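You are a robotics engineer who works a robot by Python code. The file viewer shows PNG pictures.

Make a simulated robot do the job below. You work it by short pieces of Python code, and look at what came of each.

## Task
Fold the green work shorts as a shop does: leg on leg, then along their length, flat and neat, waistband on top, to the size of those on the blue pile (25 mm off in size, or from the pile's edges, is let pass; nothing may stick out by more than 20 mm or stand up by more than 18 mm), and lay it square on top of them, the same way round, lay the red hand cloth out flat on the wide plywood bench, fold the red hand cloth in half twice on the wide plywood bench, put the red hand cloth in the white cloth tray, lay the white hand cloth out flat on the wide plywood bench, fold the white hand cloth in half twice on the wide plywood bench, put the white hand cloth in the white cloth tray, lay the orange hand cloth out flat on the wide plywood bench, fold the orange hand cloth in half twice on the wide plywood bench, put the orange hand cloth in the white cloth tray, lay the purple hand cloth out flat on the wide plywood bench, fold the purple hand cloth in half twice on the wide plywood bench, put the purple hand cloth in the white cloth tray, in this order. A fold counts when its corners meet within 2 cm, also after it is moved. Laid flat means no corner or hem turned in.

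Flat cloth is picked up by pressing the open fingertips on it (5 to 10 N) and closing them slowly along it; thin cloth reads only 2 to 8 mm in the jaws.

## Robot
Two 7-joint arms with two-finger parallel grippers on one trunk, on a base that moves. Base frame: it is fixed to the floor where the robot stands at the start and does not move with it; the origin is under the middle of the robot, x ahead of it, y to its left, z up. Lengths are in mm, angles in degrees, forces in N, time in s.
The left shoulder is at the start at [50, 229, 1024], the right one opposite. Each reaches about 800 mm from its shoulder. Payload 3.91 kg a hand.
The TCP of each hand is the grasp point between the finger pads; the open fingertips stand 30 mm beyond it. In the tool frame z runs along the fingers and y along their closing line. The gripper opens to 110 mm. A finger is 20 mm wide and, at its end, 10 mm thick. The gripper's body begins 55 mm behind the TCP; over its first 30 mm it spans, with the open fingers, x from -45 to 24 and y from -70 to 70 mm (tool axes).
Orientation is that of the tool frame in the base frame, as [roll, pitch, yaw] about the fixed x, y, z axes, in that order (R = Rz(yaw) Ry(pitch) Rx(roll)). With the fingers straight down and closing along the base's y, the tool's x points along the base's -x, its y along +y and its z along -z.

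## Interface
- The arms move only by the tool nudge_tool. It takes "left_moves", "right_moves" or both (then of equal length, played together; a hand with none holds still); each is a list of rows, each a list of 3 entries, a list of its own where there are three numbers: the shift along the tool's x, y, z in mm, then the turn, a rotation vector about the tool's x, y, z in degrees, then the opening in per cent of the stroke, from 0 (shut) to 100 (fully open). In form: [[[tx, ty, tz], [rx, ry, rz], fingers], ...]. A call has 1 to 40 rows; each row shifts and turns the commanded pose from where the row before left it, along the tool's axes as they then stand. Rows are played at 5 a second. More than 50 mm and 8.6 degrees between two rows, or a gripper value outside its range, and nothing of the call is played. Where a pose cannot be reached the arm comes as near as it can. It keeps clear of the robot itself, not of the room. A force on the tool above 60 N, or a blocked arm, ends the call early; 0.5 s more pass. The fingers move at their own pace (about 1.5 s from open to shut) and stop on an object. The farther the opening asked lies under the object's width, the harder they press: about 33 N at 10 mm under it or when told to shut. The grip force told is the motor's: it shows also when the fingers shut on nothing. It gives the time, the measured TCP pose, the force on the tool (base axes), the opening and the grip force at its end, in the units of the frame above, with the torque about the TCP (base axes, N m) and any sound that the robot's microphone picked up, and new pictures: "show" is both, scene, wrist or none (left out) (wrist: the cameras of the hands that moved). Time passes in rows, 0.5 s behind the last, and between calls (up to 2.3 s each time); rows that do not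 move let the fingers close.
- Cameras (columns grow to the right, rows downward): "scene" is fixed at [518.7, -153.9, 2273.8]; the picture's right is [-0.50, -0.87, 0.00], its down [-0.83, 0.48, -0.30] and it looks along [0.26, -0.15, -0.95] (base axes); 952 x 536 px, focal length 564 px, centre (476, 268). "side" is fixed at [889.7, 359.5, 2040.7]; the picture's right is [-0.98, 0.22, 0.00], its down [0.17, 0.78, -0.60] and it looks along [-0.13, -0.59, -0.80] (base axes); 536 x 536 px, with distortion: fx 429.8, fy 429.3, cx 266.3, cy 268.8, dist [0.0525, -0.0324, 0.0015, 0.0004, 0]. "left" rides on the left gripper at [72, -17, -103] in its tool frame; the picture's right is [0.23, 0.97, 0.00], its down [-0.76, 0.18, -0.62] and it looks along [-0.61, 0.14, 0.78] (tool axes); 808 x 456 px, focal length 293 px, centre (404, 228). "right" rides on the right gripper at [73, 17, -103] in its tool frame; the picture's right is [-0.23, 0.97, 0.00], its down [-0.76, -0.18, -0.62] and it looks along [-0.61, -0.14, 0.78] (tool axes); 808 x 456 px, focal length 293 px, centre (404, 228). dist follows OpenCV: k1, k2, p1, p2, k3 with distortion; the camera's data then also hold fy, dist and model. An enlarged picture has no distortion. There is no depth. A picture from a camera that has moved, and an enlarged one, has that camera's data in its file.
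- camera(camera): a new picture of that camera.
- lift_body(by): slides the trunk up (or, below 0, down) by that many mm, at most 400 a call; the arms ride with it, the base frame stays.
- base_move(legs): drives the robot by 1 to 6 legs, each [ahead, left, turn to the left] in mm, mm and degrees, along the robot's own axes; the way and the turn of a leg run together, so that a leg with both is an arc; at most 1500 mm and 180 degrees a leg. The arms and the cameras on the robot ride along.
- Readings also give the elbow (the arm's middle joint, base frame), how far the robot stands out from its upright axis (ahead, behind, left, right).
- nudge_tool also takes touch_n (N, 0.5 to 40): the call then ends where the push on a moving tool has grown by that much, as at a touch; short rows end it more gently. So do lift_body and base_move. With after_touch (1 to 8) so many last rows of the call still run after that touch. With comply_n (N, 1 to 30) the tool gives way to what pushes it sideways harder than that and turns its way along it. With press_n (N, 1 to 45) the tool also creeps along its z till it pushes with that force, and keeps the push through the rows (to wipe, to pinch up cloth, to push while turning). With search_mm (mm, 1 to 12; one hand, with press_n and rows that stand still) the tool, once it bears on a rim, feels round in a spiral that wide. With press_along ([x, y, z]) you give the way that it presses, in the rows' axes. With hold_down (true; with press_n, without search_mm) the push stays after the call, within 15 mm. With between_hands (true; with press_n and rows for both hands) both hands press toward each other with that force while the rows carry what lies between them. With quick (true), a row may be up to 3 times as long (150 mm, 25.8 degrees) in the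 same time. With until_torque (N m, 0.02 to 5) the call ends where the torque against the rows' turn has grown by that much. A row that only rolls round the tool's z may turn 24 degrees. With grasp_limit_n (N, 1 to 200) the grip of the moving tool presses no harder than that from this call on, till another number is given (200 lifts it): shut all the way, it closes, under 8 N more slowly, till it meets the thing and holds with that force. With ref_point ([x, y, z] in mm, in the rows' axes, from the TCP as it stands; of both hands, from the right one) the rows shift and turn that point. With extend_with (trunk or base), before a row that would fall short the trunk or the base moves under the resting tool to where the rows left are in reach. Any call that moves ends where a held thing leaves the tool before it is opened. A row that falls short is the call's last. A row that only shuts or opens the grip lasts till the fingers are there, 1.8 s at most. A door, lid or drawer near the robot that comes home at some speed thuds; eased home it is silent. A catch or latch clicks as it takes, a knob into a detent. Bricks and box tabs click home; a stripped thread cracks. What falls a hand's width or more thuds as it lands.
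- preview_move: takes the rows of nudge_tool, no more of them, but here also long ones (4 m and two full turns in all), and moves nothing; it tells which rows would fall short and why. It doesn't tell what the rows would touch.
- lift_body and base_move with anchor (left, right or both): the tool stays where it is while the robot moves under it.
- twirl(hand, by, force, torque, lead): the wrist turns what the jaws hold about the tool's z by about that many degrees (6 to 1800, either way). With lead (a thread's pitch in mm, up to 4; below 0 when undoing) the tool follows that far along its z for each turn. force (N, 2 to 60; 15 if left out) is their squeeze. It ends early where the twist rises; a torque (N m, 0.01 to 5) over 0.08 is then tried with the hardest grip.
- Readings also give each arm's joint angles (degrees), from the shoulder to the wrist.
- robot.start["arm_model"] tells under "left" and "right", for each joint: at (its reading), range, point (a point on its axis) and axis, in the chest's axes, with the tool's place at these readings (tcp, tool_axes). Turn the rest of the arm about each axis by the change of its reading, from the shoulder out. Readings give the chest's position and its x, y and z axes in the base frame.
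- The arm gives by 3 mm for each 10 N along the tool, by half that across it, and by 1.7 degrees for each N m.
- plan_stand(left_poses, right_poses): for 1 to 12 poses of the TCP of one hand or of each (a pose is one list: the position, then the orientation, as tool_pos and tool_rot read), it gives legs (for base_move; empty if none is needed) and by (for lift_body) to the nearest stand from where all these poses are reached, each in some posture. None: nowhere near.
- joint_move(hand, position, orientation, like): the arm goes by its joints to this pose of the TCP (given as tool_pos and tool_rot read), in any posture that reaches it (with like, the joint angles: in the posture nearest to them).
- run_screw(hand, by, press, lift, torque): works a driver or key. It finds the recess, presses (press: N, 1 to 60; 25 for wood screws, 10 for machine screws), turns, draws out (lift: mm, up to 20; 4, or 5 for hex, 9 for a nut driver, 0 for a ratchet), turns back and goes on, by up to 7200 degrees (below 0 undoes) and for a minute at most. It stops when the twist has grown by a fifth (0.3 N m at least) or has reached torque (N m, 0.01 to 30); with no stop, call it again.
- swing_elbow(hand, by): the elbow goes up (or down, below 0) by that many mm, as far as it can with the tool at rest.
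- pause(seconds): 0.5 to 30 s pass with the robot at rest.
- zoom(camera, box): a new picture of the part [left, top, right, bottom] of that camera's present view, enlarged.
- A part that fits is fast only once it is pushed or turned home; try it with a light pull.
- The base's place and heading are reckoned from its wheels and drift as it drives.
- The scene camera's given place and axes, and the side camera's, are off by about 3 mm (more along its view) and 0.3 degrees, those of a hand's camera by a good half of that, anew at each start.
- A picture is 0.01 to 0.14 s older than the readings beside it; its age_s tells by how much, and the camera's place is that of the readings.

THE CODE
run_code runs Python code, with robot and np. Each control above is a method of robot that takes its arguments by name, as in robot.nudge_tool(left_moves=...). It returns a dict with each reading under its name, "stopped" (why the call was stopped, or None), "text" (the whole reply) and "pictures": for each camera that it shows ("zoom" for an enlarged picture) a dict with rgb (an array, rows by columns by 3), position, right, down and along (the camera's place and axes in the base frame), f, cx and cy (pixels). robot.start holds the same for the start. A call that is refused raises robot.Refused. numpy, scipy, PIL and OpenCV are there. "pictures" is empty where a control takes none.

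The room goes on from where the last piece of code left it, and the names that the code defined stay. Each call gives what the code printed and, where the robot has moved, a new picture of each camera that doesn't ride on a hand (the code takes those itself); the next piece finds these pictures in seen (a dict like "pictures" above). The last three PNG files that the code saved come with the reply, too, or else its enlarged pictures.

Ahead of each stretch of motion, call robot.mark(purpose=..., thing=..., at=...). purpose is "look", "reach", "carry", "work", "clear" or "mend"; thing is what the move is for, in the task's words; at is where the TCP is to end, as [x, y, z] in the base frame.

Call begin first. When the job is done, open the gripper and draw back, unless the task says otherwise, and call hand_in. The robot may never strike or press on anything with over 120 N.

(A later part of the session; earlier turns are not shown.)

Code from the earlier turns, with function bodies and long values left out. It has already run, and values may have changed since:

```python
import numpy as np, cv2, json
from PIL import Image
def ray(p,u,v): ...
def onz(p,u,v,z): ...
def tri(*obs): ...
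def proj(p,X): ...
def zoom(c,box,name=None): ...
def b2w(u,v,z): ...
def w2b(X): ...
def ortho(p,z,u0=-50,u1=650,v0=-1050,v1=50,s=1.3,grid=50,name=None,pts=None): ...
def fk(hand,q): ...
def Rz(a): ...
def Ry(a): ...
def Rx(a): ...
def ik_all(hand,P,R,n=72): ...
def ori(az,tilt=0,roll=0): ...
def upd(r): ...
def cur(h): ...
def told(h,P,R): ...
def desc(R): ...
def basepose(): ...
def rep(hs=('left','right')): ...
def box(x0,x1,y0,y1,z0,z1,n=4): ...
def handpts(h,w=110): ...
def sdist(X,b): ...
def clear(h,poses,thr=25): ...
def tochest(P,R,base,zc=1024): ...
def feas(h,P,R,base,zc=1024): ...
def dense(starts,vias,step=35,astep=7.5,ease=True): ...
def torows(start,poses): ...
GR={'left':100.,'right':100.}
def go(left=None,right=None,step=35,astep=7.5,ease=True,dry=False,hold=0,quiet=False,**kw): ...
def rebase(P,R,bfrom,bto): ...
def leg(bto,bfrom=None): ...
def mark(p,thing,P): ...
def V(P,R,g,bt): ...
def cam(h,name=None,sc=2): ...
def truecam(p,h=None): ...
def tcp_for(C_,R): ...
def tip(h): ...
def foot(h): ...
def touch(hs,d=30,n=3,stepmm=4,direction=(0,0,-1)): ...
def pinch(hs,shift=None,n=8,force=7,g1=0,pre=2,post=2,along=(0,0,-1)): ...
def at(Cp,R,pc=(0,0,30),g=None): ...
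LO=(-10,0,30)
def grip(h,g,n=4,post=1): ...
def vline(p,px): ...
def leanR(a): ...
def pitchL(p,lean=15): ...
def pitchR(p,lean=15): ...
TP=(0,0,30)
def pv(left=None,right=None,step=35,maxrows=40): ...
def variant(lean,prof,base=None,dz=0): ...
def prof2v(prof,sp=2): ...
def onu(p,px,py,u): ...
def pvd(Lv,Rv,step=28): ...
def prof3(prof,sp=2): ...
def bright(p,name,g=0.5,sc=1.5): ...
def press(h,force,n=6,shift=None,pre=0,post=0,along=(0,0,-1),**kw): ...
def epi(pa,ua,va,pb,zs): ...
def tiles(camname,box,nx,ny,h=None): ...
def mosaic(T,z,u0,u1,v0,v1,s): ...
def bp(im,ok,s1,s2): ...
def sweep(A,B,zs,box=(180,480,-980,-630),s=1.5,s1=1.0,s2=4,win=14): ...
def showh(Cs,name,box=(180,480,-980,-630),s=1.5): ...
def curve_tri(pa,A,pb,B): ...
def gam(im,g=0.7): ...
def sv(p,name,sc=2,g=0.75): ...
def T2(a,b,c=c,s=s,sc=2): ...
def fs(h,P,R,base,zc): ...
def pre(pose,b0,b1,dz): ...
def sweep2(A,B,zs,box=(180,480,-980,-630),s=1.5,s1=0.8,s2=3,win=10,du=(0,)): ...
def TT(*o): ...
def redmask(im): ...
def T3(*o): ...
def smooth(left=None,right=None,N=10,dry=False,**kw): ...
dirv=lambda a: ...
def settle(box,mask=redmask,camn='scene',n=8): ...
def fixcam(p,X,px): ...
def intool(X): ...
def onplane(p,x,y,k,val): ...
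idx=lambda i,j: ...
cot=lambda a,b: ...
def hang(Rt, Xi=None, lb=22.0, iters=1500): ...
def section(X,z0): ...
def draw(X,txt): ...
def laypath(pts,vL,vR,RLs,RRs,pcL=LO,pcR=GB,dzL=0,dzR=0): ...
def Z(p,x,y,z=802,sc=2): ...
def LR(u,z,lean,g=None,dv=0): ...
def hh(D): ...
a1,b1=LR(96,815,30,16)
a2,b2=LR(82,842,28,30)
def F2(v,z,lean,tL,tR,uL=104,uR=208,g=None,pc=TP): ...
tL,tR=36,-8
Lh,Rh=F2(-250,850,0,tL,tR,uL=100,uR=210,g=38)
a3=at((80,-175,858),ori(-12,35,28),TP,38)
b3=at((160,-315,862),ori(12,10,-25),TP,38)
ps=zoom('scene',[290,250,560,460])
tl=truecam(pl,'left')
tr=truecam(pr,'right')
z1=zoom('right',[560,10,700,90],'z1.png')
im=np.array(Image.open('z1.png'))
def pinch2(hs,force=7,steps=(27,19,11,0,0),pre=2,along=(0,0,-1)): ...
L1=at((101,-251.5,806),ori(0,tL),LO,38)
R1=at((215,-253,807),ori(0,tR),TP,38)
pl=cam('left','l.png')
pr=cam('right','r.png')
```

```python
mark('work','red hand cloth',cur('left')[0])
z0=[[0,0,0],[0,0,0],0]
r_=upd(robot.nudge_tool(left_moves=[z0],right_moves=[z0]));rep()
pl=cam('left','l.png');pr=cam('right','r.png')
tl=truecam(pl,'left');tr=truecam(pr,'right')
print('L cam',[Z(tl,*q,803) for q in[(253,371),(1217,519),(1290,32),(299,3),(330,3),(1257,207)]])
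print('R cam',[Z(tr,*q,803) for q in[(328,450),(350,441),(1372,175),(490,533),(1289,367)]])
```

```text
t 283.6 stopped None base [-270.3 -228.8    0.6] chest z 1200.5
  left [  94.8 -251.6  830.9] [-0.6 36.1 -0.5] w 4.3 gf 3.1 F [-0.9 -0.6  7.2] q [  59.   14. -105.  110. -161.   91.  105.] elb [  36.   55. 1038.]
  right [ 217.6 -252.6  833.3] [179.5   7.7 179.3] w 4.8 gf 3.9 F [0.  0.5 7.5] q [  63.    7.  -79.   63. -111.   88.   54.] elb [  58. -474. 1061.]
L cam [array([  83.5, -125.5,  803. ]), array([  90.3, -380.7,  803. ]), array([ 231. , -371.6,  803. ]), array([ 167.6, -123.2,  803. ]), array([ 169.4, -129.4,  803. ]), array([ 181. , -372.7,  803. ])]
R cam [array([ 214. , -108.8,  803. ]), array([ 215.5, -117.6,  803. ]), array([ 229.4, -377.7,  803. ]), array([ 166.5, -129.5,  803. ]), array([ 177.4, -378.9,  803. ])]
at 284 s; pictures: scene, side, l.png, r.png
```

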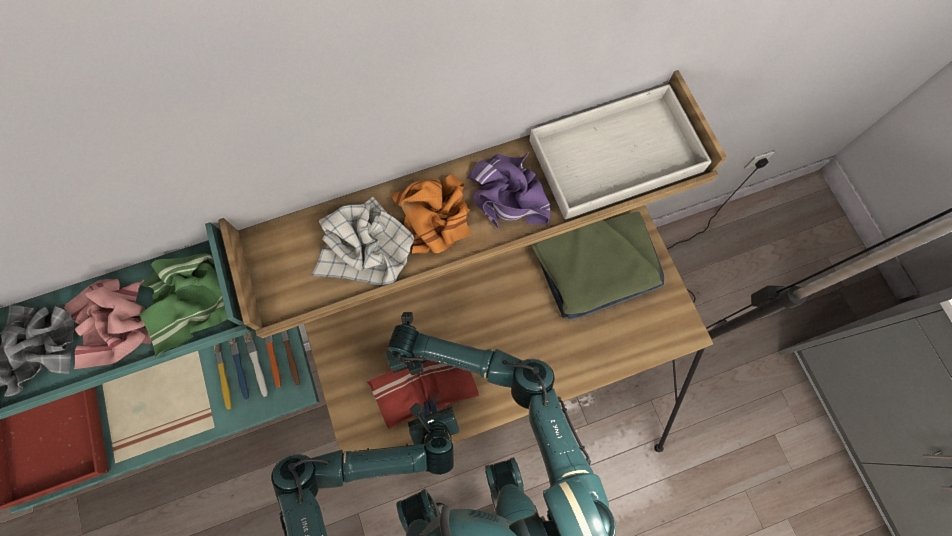

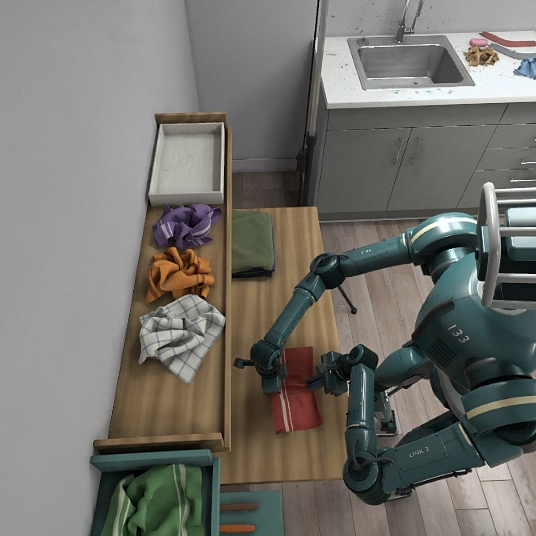

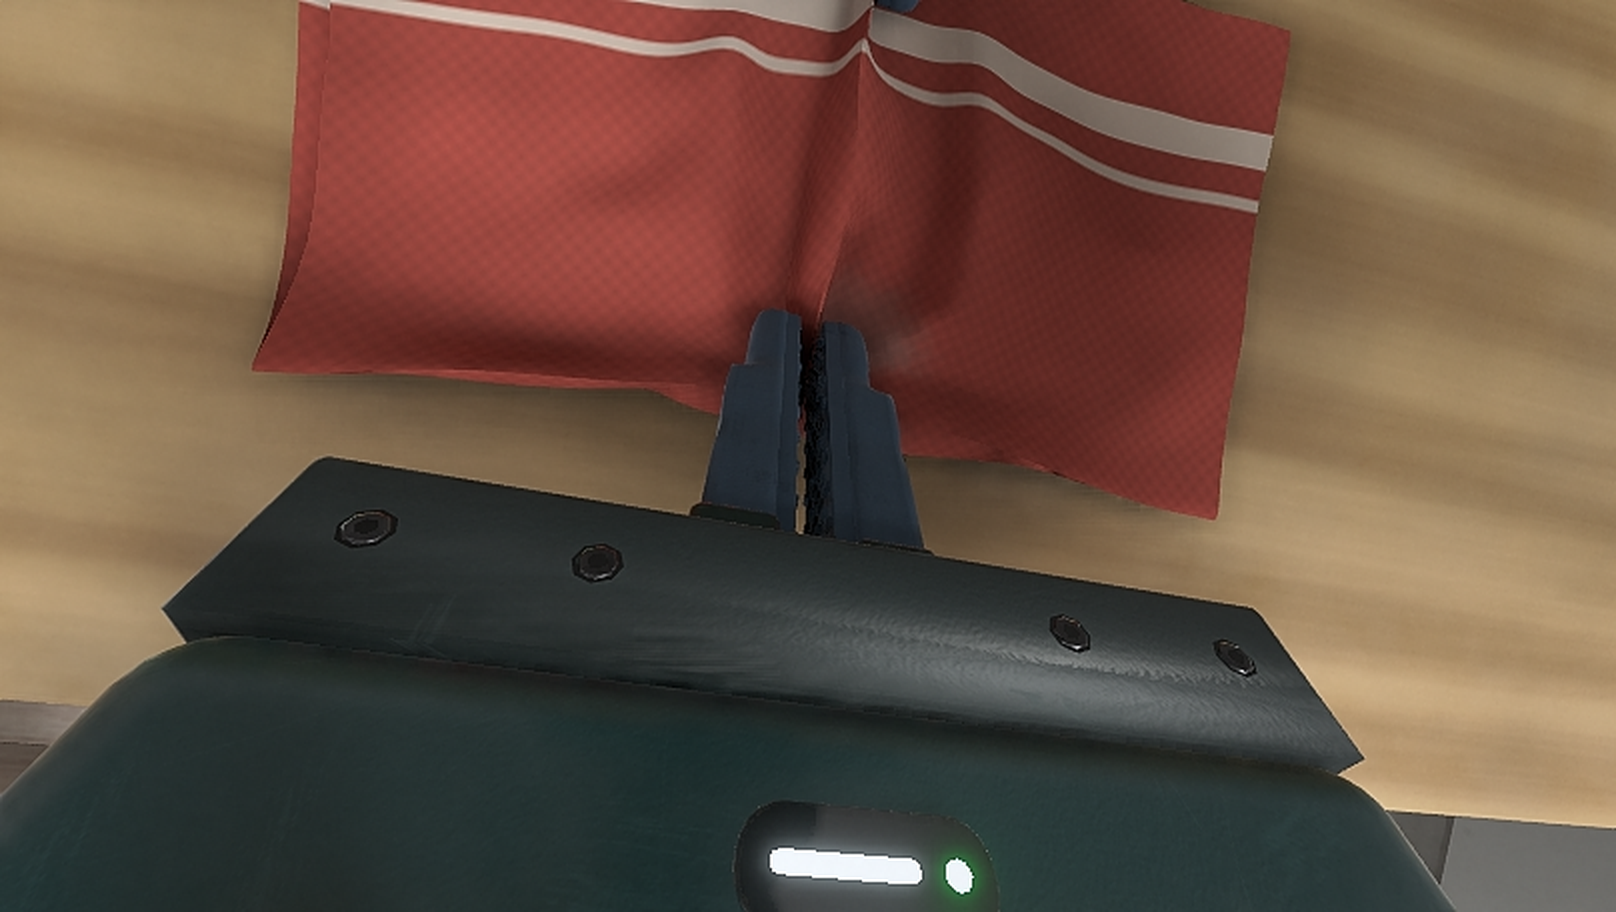

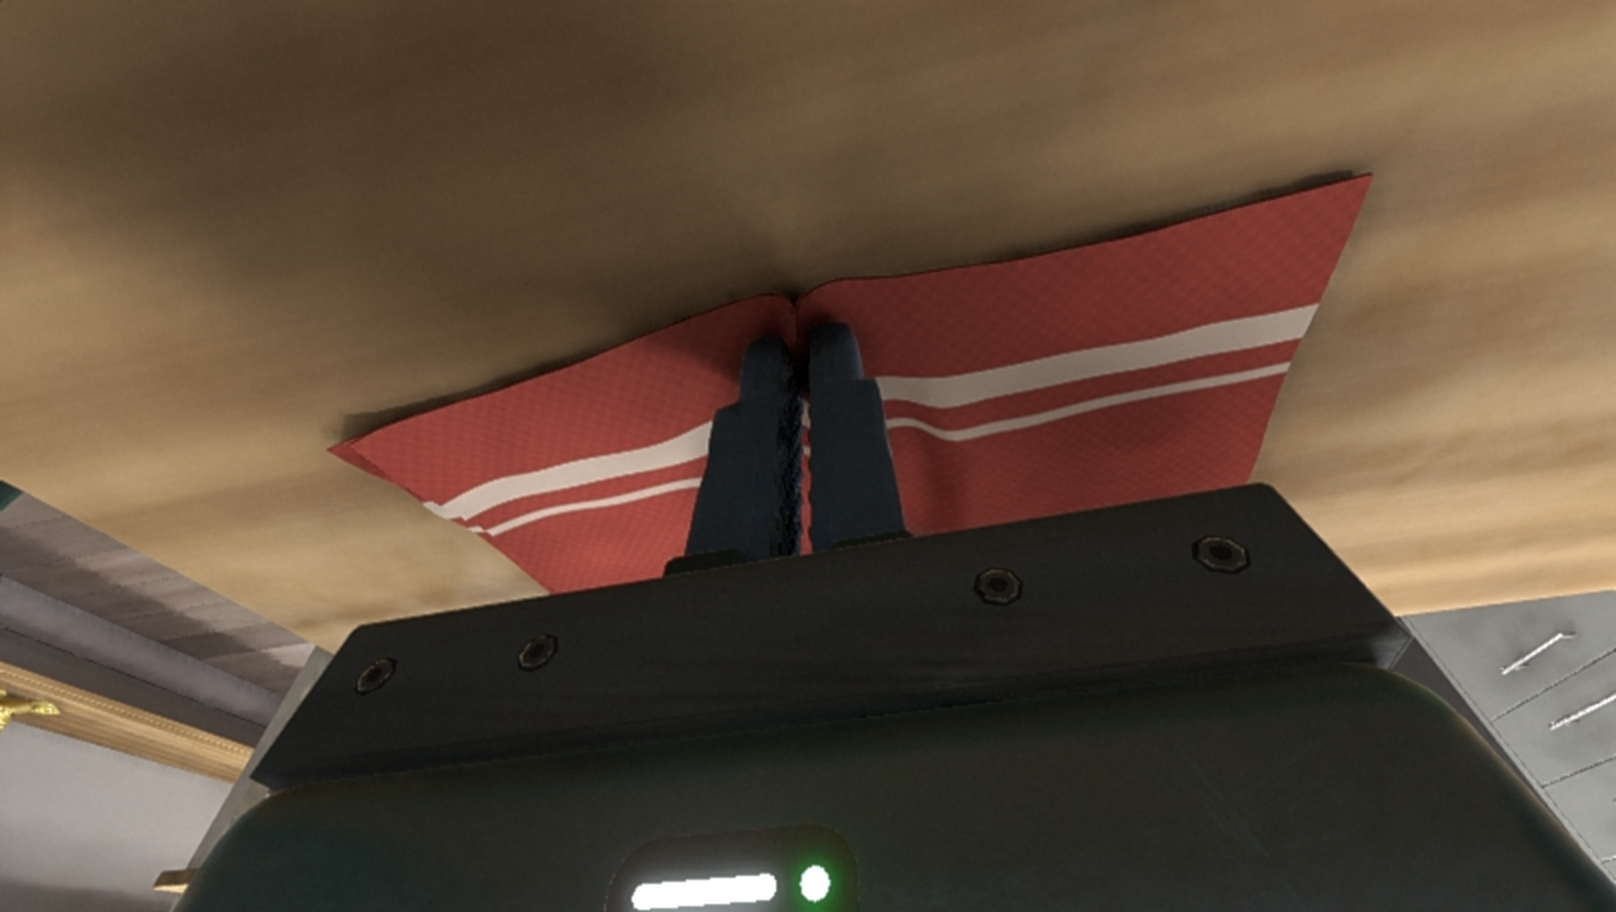

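```python
kw={}
for h in('left','right'):
    P_,R_=cur(h);kw[h+'_moves']=[[(R_.T@[0,0,1.0]).round(3).tolist(),[0,0,0],0]]*2
r_=upd(robot.nudge_tool(**kw));rep();print(r_['text'])
```

```text
t 284.6 stopped None base [-270.4 -228.9    0.6] chest z 1200.3
  left [  95.1 -251.5  831.1] [-0.6 36.1 -0.5] w 4.3 gf 3.0 F [-1.4  0.1  3.1] q [  61.   13. -107.  110. -160.   90.  108.] elb [  43.   53. 1048.]
  right [ 217.2 -252.6  833.5] [-179.8    7.7 -180. ] w 2.3 gf 32.7 F [0.3 0.7 3.7] q [  63.    7.  -79.   63. -111.   89.   54.] elb [  58. -476. 1061.]
time: 284.6
left_tool_pos: [646.9, -84.3, 831.1]
left_tool_rot: [179.6, -36.1, -9.8]
left_contact_force: [-1.4, 0.3, 3.1]
left_torque: [0.0, -0.26, 0.02]
left_gripper_width: 4.3
left_grasp_force: 3.0
left_joint angles: [61.3, 12.8, -106.9, 110.2, -159.7, 89.9, 107.5]
left_elbow: [643.0, 209.9, 1047.9]
right_tool_pos: [764.2, -110.9, 833.5]
right_tool_rot: [180.0, 7.7, -9.7]
right_contact_force: [0.4, 0.6, 3.7]
right_torque: [0.02, 0.0, 0.01]
right_gripper_width: 2.3
right_grasp_force: 32.7
right_joint angles: [62.6, 7.4, -78.7, 63.2, -111.2, 88.6, 54.3]
right_elbow: [567.1, -313.0, 1060.9]
left joints allow a turn about the tool's z of: [320.0, -70.0]
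right joints allow a turn about the tool's z of: [120.0, -220.0]
trunk travel left (down, up): [-421.0, 82.0]
robot x, y, heading: [286.2, -13.6, -9.3]
stands out: [600.0, 300.0, 340.0, 320.0]
chest position: [284.7, -12.9, 1200.3]
chest axes: [[0.9862, -0.1656, 0.0006], [0.1656, 0.9862, -0.0001], [-0.0006, 0.0002, 1.0]]
at 285 s; pictures: scene, side
```

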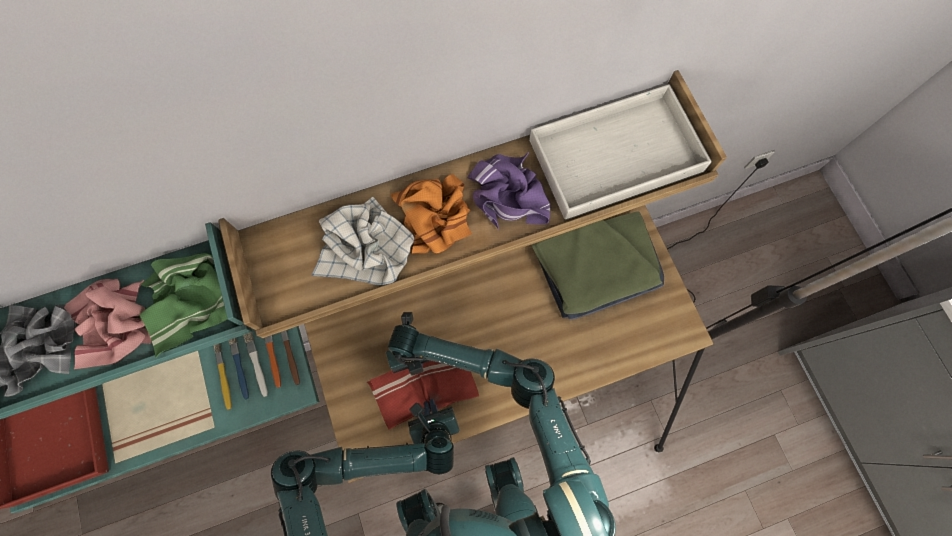

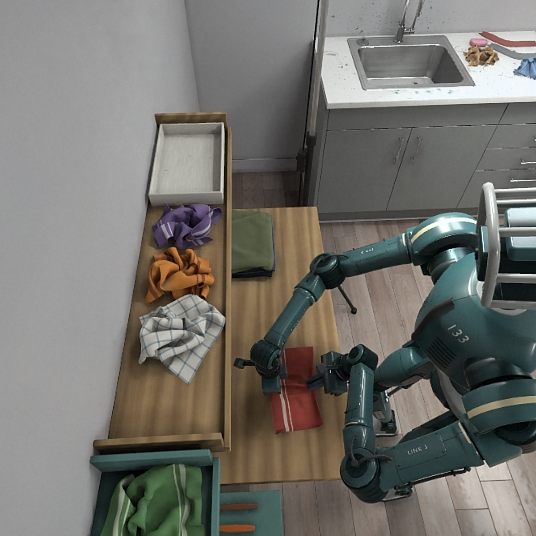

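```python
r_=grip('left',0,n=2,post=1);rep(['left'])
```

```text
t 285.3 stopped None base [-270.3 -228.8    0.6] chest z 1200.4
  left [  95.  -251.4  831.1] [-0.5 36.2 -0.4] w 2.8 gf 33.4 F [-1.4  0.4  3.4] q [  61.   13. -107.  110. -160.   90.  108.] elb [  43.   53. 1048.]
at 285 s; pictures: scene, side
```

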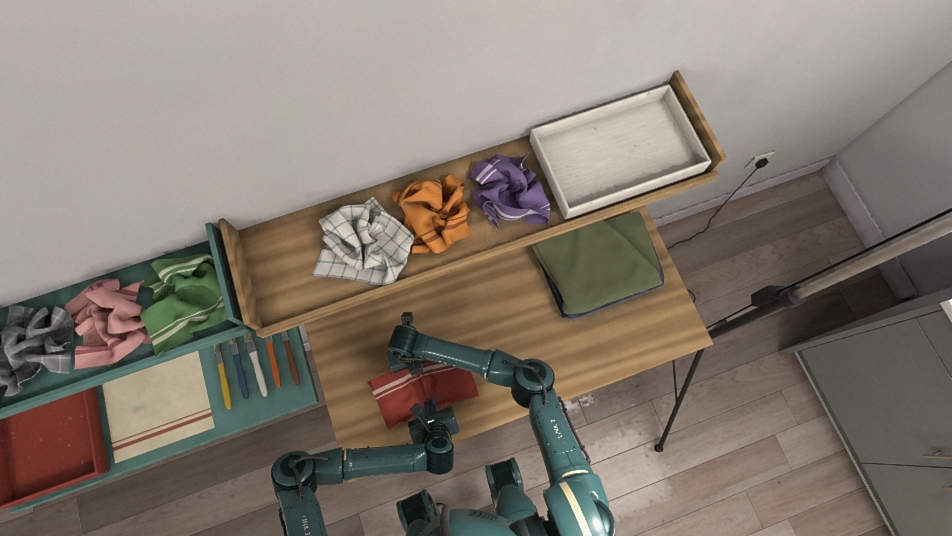

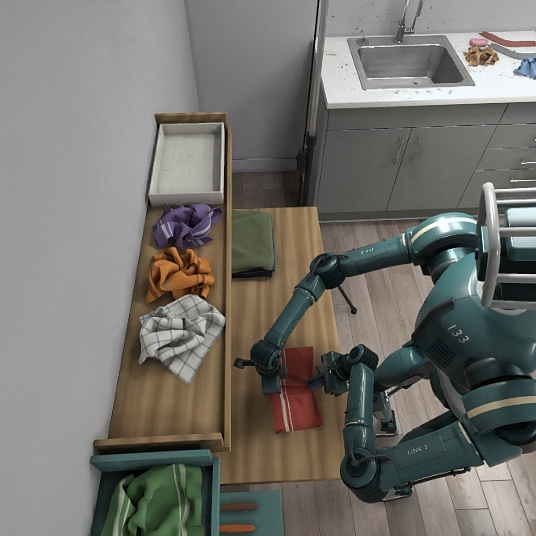

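```python
def G2(v,z,lean,g=None,uL=110,uR=214):
    return at((uL,v,z+3),Rx(-lean)@ori(0,tL),TP,g),at((uR,v,z),Rx(-lean)@ori(0,tR),TP,g)
up=[G2(-262,860,0),G2(-305,922,2),G2(-355,943,5)]
for ln in(22,16):
    dn=[G2(-337,927,7),G2(-305,903,9),G2(-260,860,ln*.65),G2(-220,822,ln*.9),G2(-200,809,ln)]
    D_=go([a for a,b in up+dn],[b for a,b in up+dn],step=25,dry=True);print(hh(D_))
```

```text
rows 18 {'left': {('fing', 'bench'): (3, 17)}, 'right': {('fing', 'bench'): (4, 17), ('body', 'shelf'): (24, 8), ('body', 'lip'): (24, 8)}}
left hand would fall short: row 17, 18 (row 17: joint 3, 5 at its end (1 is at the shoulder); short by 22.0 mm and 2.0 degrees; another posture of the arm reaches the last pose; with extend_with the robot looks for a place from which the rows are in reach)
right hand would fall short: row 18 (row 18: joint 2 at its end (1 is at the shoulder); short by 6.0 mm and 1.0 degrees; the last pose is in reach with the trunk moved by -50.0 mm; with extend_with the robot looks for a place from which the rows are in reach)
[37, 39, 40, 40, 40, 40, 40, 40, 40, 40, 40, 40, 40, 40, 40, 40, 40, 40]
rows 18 {'left': {('fing', 'bench'): (4, 17)}, 'right': {('fing', 'bench'): (5, 17), ('body', 'shelf'): (24, 8), ('body', 'lip'): (24, 8)}}
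every row is in reach
[37, 39, 40, 40, 40, 40, 40, 40, 40, 40, 40, 40, 40, 40, 40, 40, 40, 40]
at 285 s; pictures: scene, side
```

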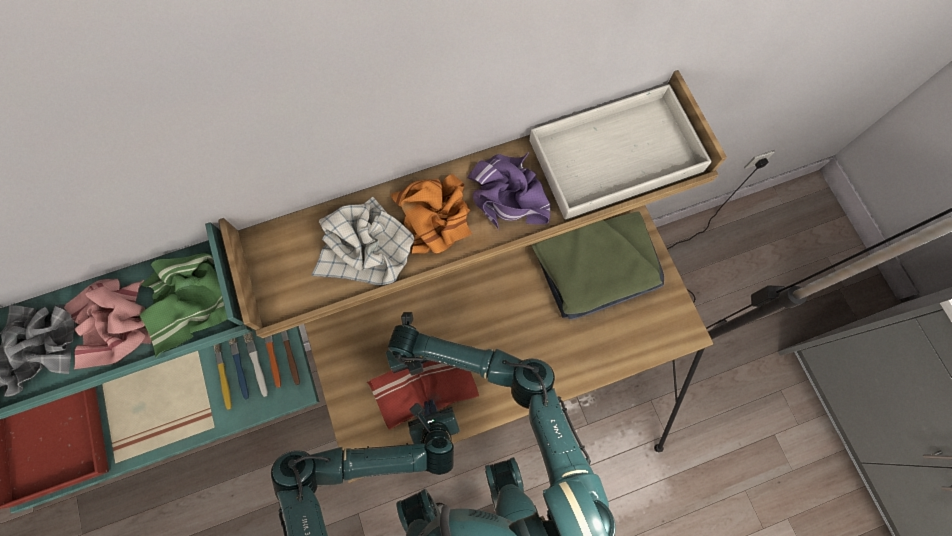

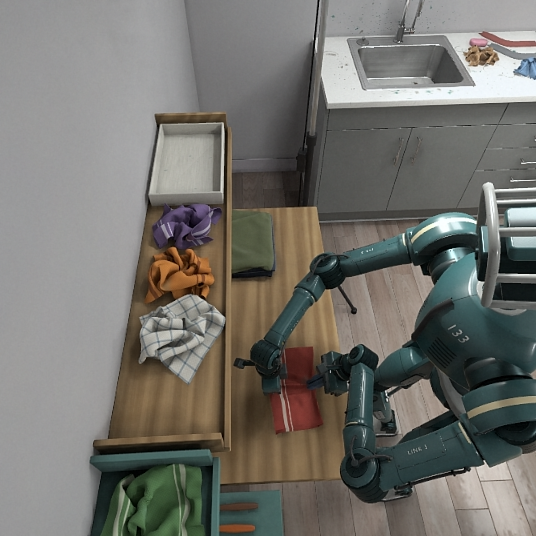

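```python
up=[G2(-264,860,0),G2(-312,922,2),G2(-368,943,5)]
mark('work','red hand cloth',G2(-215,809,16)[1][0])
go([a for a,b in up],[b for a,b in up],step=22)
pl=cam('left','l.png');pr=cam('right','r.png')
px=proj(seen['side'],b2w(160,-368,880));zs=zoom('side',[px[0]-60,px[1]-60,px[0]+60,px[1]+60],'s.png')
```

```text
{"left joints allow a turn about the tool's z of": [230.0, -80.0], "right joints allow a turn about the tool's z of": [110.0, -230.0]}
t 288.0 stopped None base [-270.3 -228.8    0.6] chest z 1200.8
  left [  93.6 -366.5  968.2] [-6.3 35.9 -7.9] w 2.8 gf 32.9 F [ 2.2 -0.  -1.8] q [  80.   -7.  -98.  104. -136.   96.  113.] elb [  78.  -54. 1145.]
  right [ 217.5 -365.1  972.1] [-150.2    9.9 -149.8] w 2.2 gf 33.4 F [-2.8 -0.1 -0.3] q [ 78.  26. -80.  83. -97. 102.  57.] elb [  61. -576. 1145.]
at 289 s; pictures: scene, side, l.png, r.png, s.png
```

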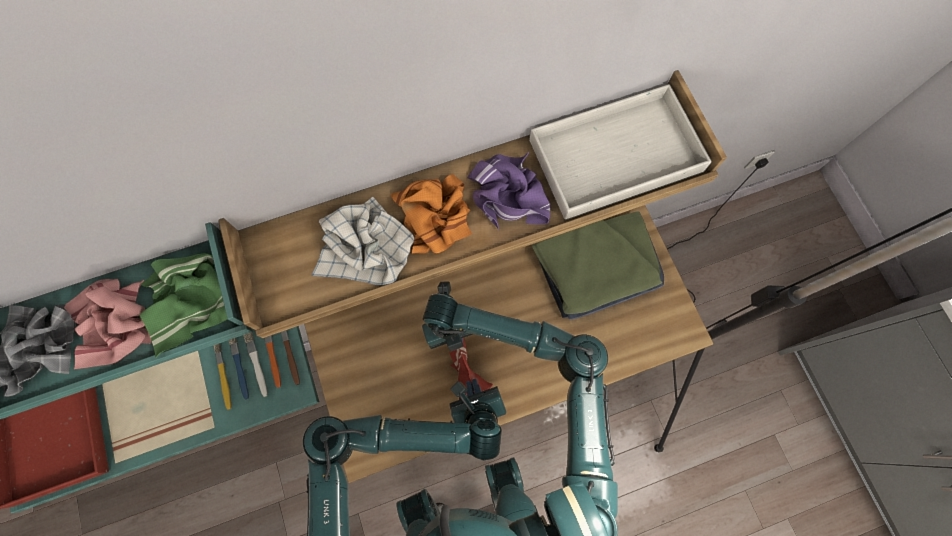

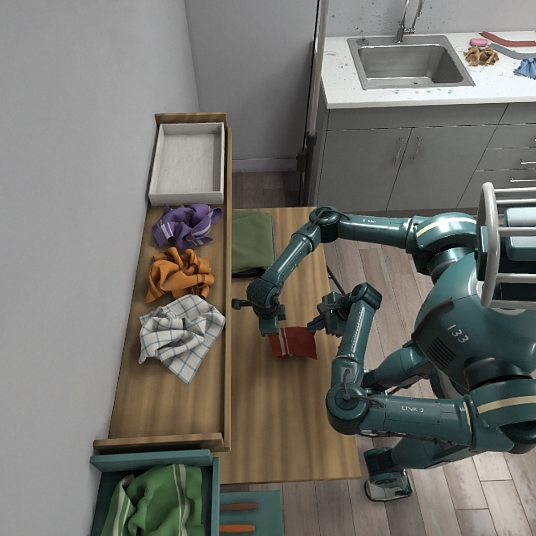

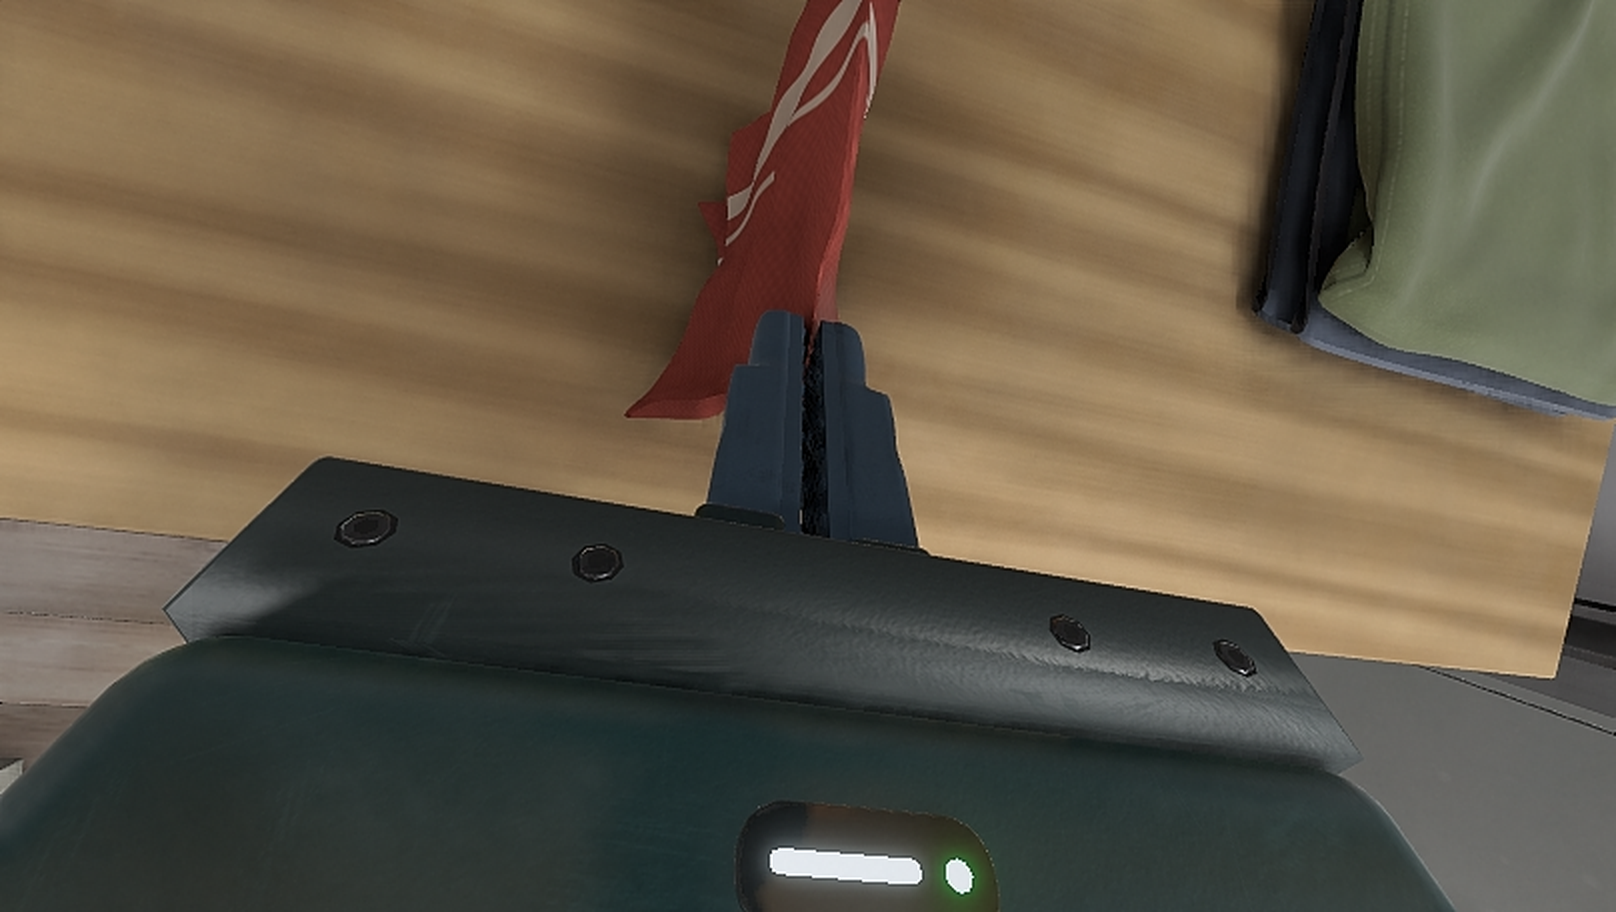

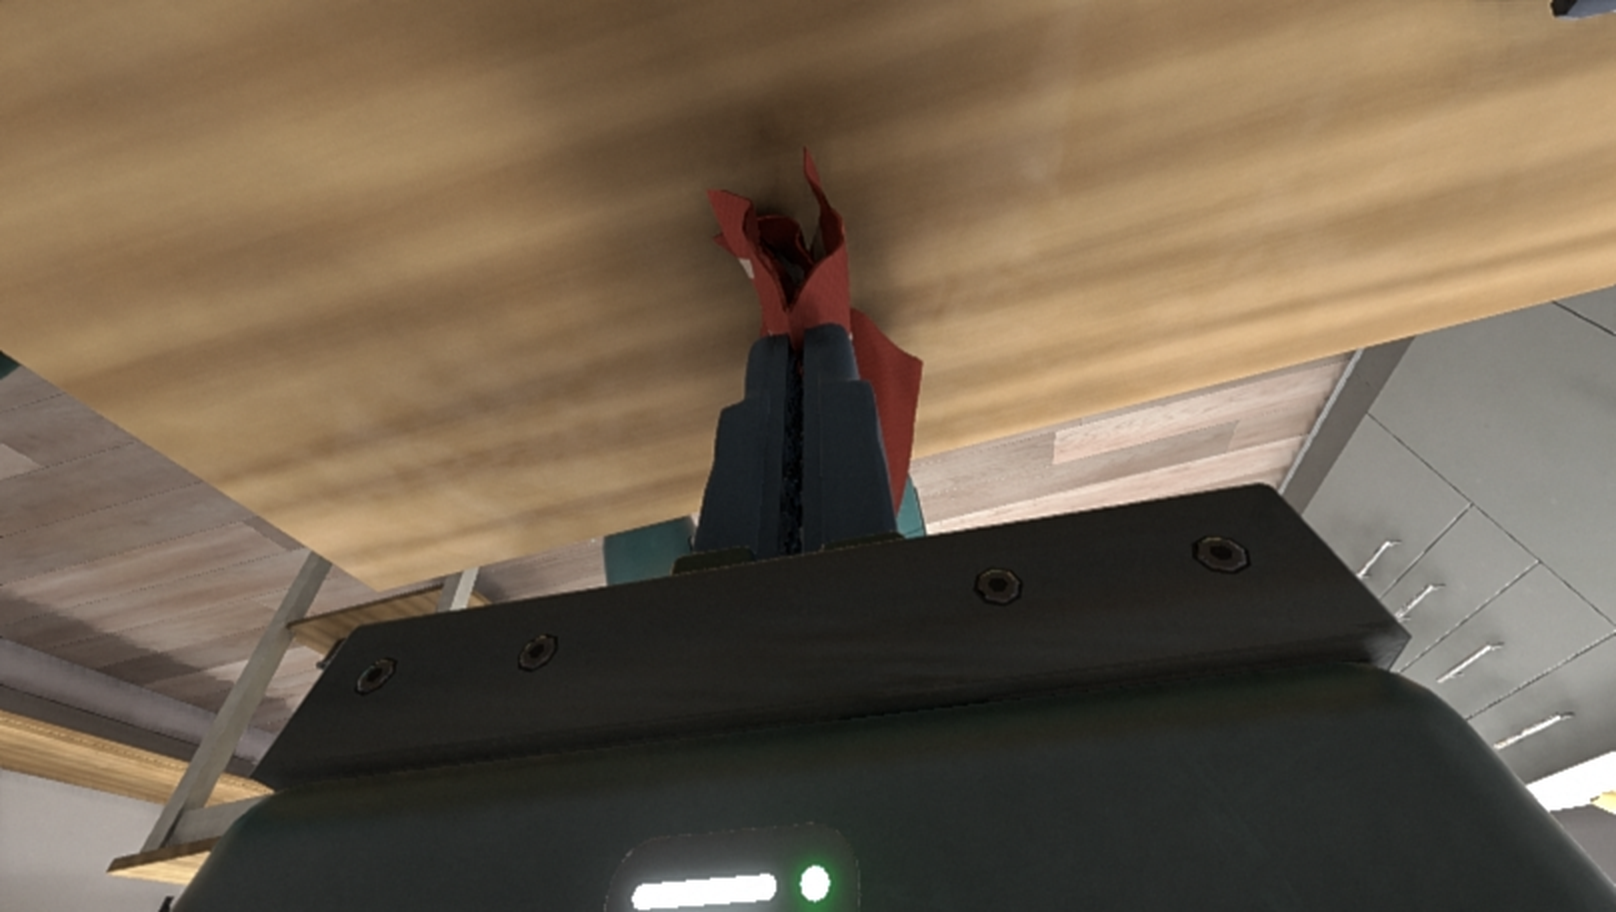

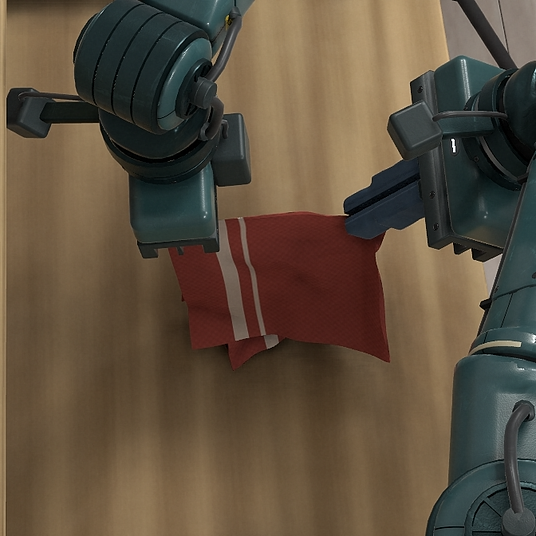

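```python
def bright(name,g=0.6):
    im=np.array(Image.open(name));Image.fromarray((255*(im/255.)**g).astype(np.uint8)).save(name)
z1=zoom('right',[300,65,500,195],'z1.png');bright('z1.png')
px=proj(seen['scene'],b2w(160,-368,880));z2=zoom('scene',[px[0]-70,px[1]-45,px[0]+70,px[1]+45],'z2.png');bright('z2.png',0.7)
px=proj(seen['side'],b2w(170,-368,860));z3=zoom('side',[px[0]-32,px[1]-32,px[0]+32,px[1]+32],'z3.png');bright('z3.png')
```

```text
at 289 s; pictures: z1.png, z2.png, z3.png
```

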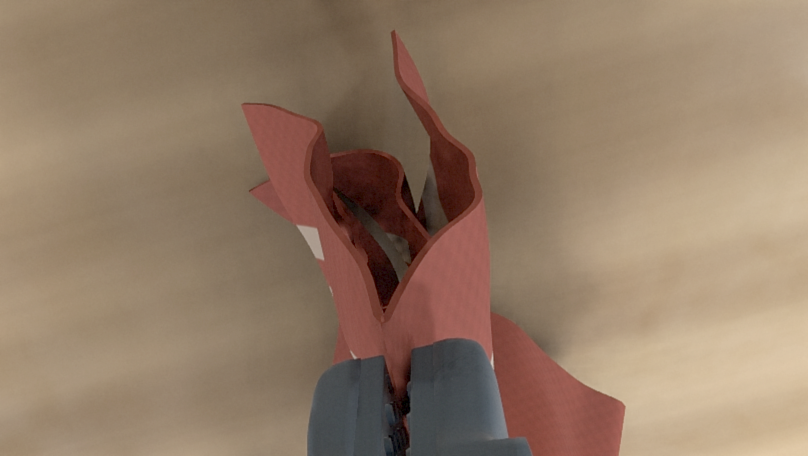

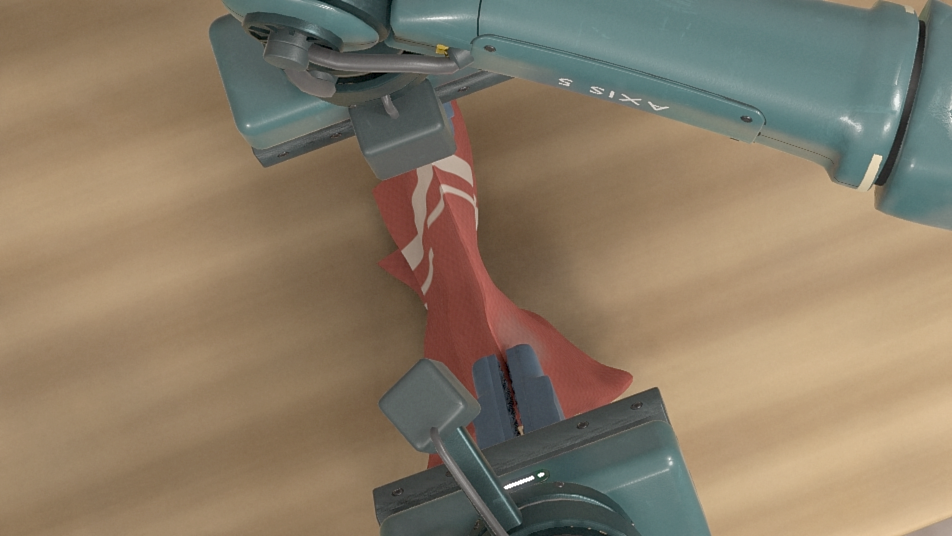

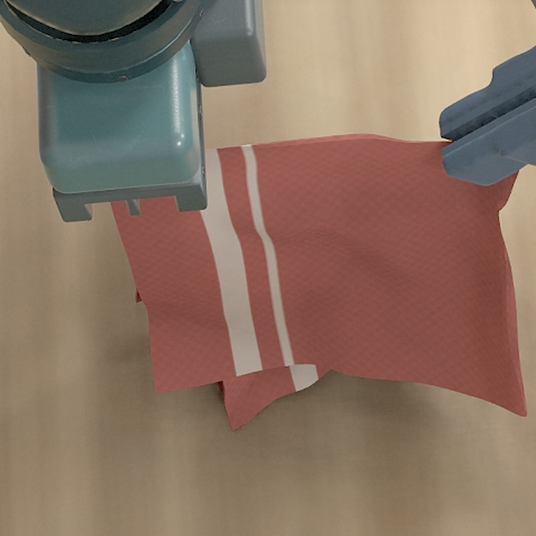

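```python
def G3(v,z,lean,al,g=None,uR=214,d=102,tl_=None):
    a=np.radians(al);tl_=tL-al*0.25 if tl_ is None else tl_
    off=Rx(-lean*0)@np.array([-d*np.cos(a),0,d*np.sin(a)+3])
    Pr=np.array([uR,v,z],float)
    return at(Pr+off,Rx(-lean)@ori(0,tl_),TP,g),at(Pr,Rx(-lean)@ori(0,tR),TP,g)
a,b=G3(-368,945,5,30)
D_=go([a],[b],step=15,dry=True);print(hh(D_))
t1=truecam(z1,'right')
print('outer-left',T3((t1,243,103,1),(z2,375,187,1),(z3,156,391,1)))
print('inner-left',T3((t1,249,191,1),(z2,376,261,1),(z3,234,431,1)))
print('outer-right',T3((t1,393,31,1),(z3,137,302,1)))
print('near-right',T3((t1,625,404,1),(z2,633,377,1)))
```

```text
rows 6 {'left': {}, 'right': {('body', 'shelf'): (23, 0), ('body', 'lip'): (23, 0)}}
every row is in reach
[36, 31, 26, 28, 35, 36]
outer-left (array([ 214.1, -341. ,  819.3]), [1.0, 1.7, 2.3])
inner-left (array([ 185.9, -331.7,  801.7]), [1.6, 2.5, 2.8])
outer-right (array([ 217.6, -379.8,  813.3]), [1.2, 1.2])
near-right (array([ 101.5, -419.1,  822.1]), [2.3, 2.3])
at 289 s; pictures: scene, side
```

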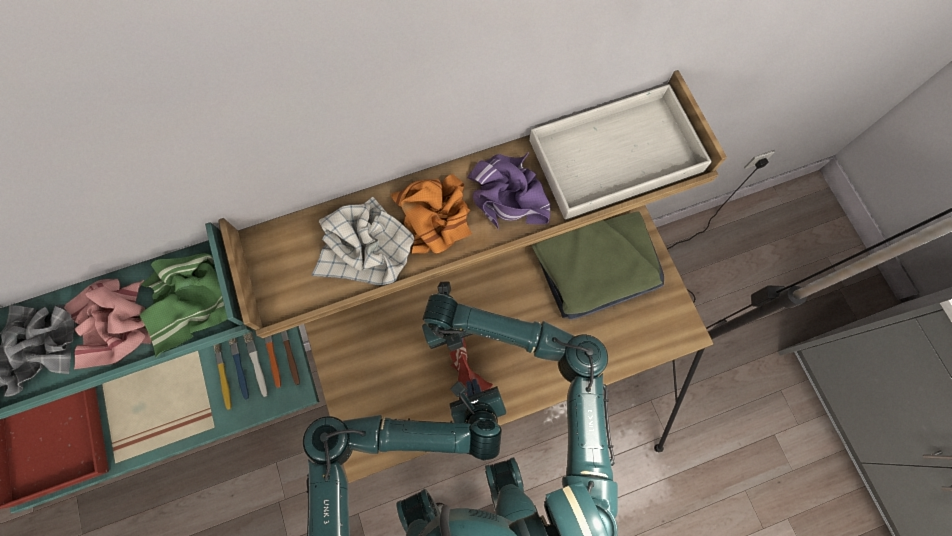

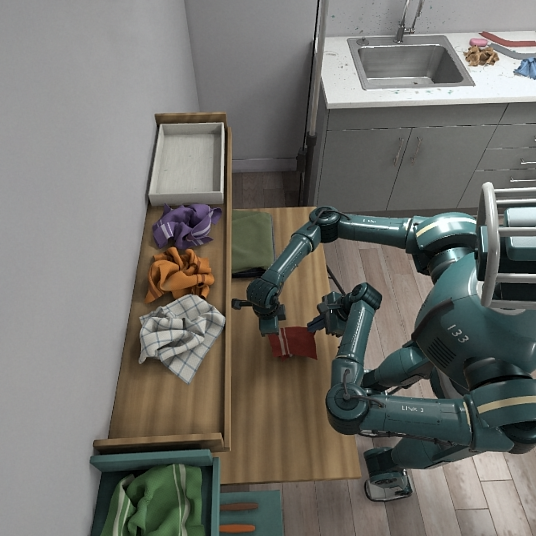

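```python
mark('mend','red hand cloth',a[0])
a,b=G3(-368,948,5,30,d=103)
go([a],[b],step=15)
z1=zoom('right',[300,65,500,265],'z1.png');bright('z1.png')
px=proj(seen['scene'],b2w(160,-368,880));z2=zoom('scene',[px[0]-70,px[1]-45,px[0]+70,px[1]+45],'z2.png');bright('z2.png',0.7)
px=proj(seen['side'],b2w(150,-368,880));z3=zoom('side',[px[0]-40,px[1]-40,px[0]+40,px[1]+40],'z3.png');bright('z3.png')
```

```text
{"left joints allow a turn about the tool's z of": [280.0, -80.0], "right joints allow a turn about the tool's z of": [110.0, -230.0]}
t 290.7 stopped None base [-270.4 -228.8    0.6] chest z 1200.8
  left [ 111.2 -365.2 1026.4] [ -9.3  29.1 -10.5] w 2.8 gf 32.9 F [ 3.6 -0.7 -4.8] q [  84.   -5.  -87.  102. -124.   97.  104.] elb [  84.  -42. 1170.]
  right [ 217.7 -365.6  978.2] [-146.9    9.7 -146.5] w 2.2 gf 32.8 F [-4.2 -0.1  3. ] q [ 79.  27. -80.  84. -97. 103.  57.] elb [  62. -576. 1148.]
at 291 s; pictures: scene, side, z1.png, z2.png, z3.png
```

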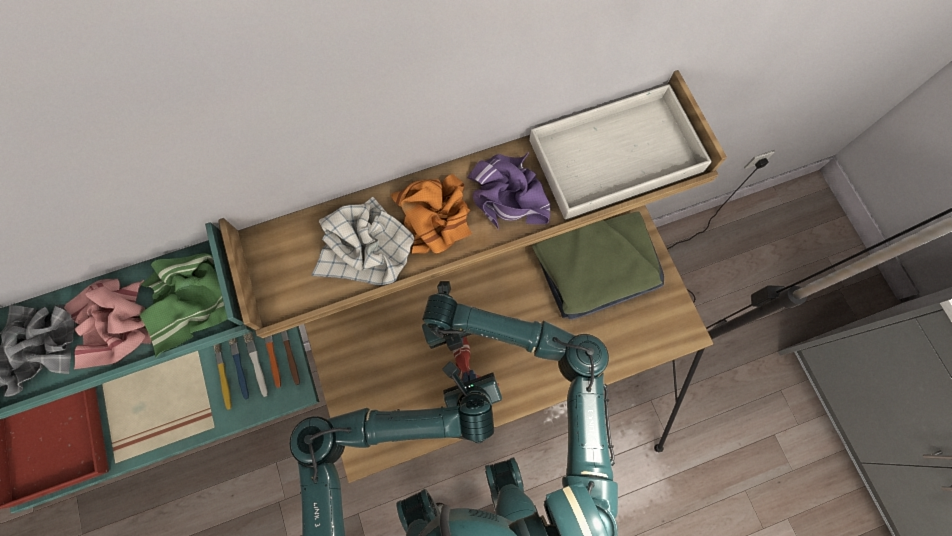

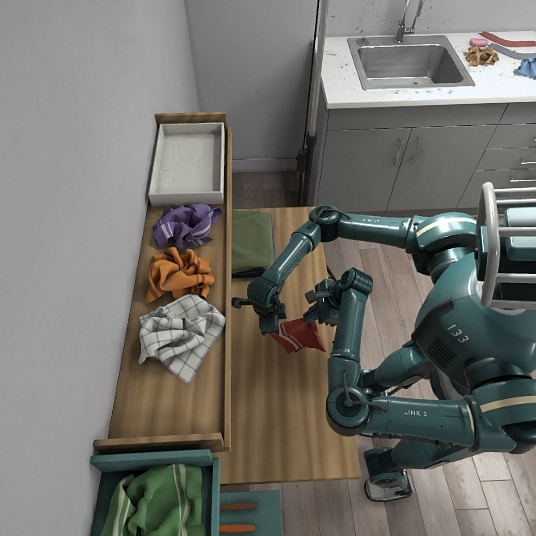

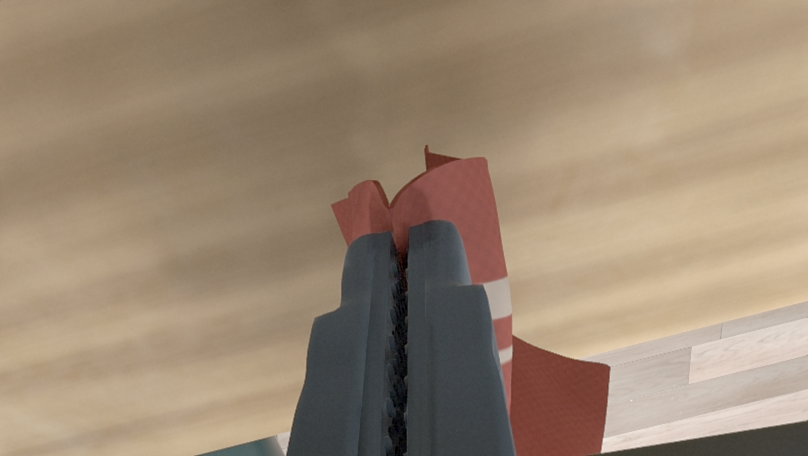

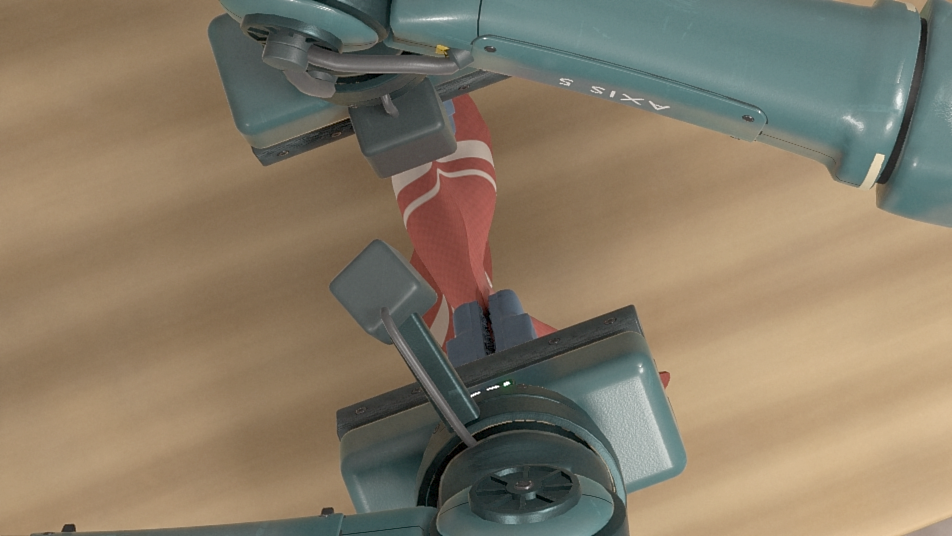

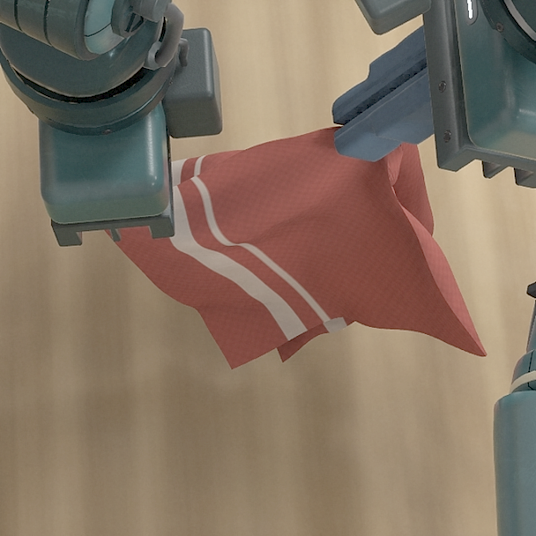

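```python
z4=zoom('left',[250,0,560,260],'z4.png');bright('z4.png')
t1=truecam(z1,'right')
print('outer-left',T3((t1,331,205,1),(z3,232,369,1)))
print('near-right',T3((t1,609,367,1),(z2,670,375,1)))
print(tip('left'),tip('right'))
```

```text
outer-left (array([ 167.3, -339. ,  839.1]), [0.7, 0.7])
near-right (array([  91.7, -429.1,  889.3]), [2.1, 2.1])
[ 125.6 -367.5 1000.2] [ 213.4 -368.3  948.6]
at 291 s; pictures: z4.png
```

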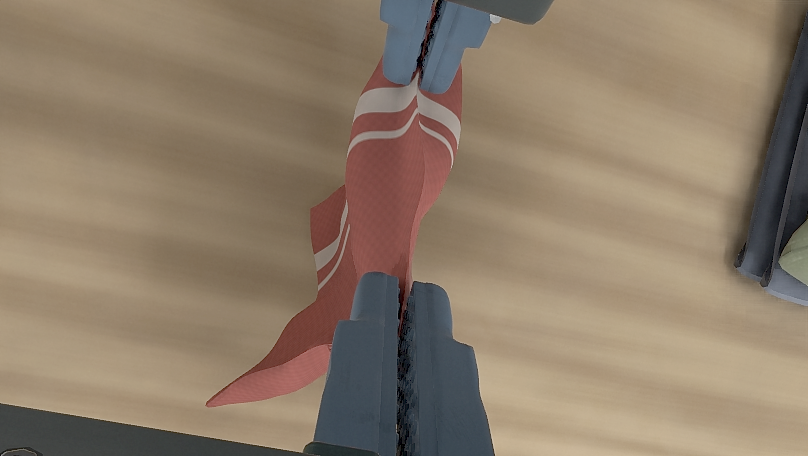

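```python
a,b=G3(-368,938,5,41,d=96,tl_=24)
D_=go([a],[b],step=12,dry=True);print(hh(D_))
if min(hh(D_))>15:
    go([a],[b],step=12)
    z4=zoom('left',[250,0,560,260],'z4.png');bright('z4.png')
    z1=zoom('right',[300,65,500,265],'z1.png');bright('z1.png')
    px=proj(seen['side'],b2w(150,-368,880));z3=zoom('side',[px[0]-40,px[1]-40,px[0]+40,px[1]+40],'z3.png');bright('z3.png')
```

```text
rows 3 {'left': {}, 'right': {('body', 'shelf'): (24, 2), ('body', 'lip'): (24, 2)}}
every row is in reach
[33, 22, 14]
at 291 s; pictures: scene, side
```

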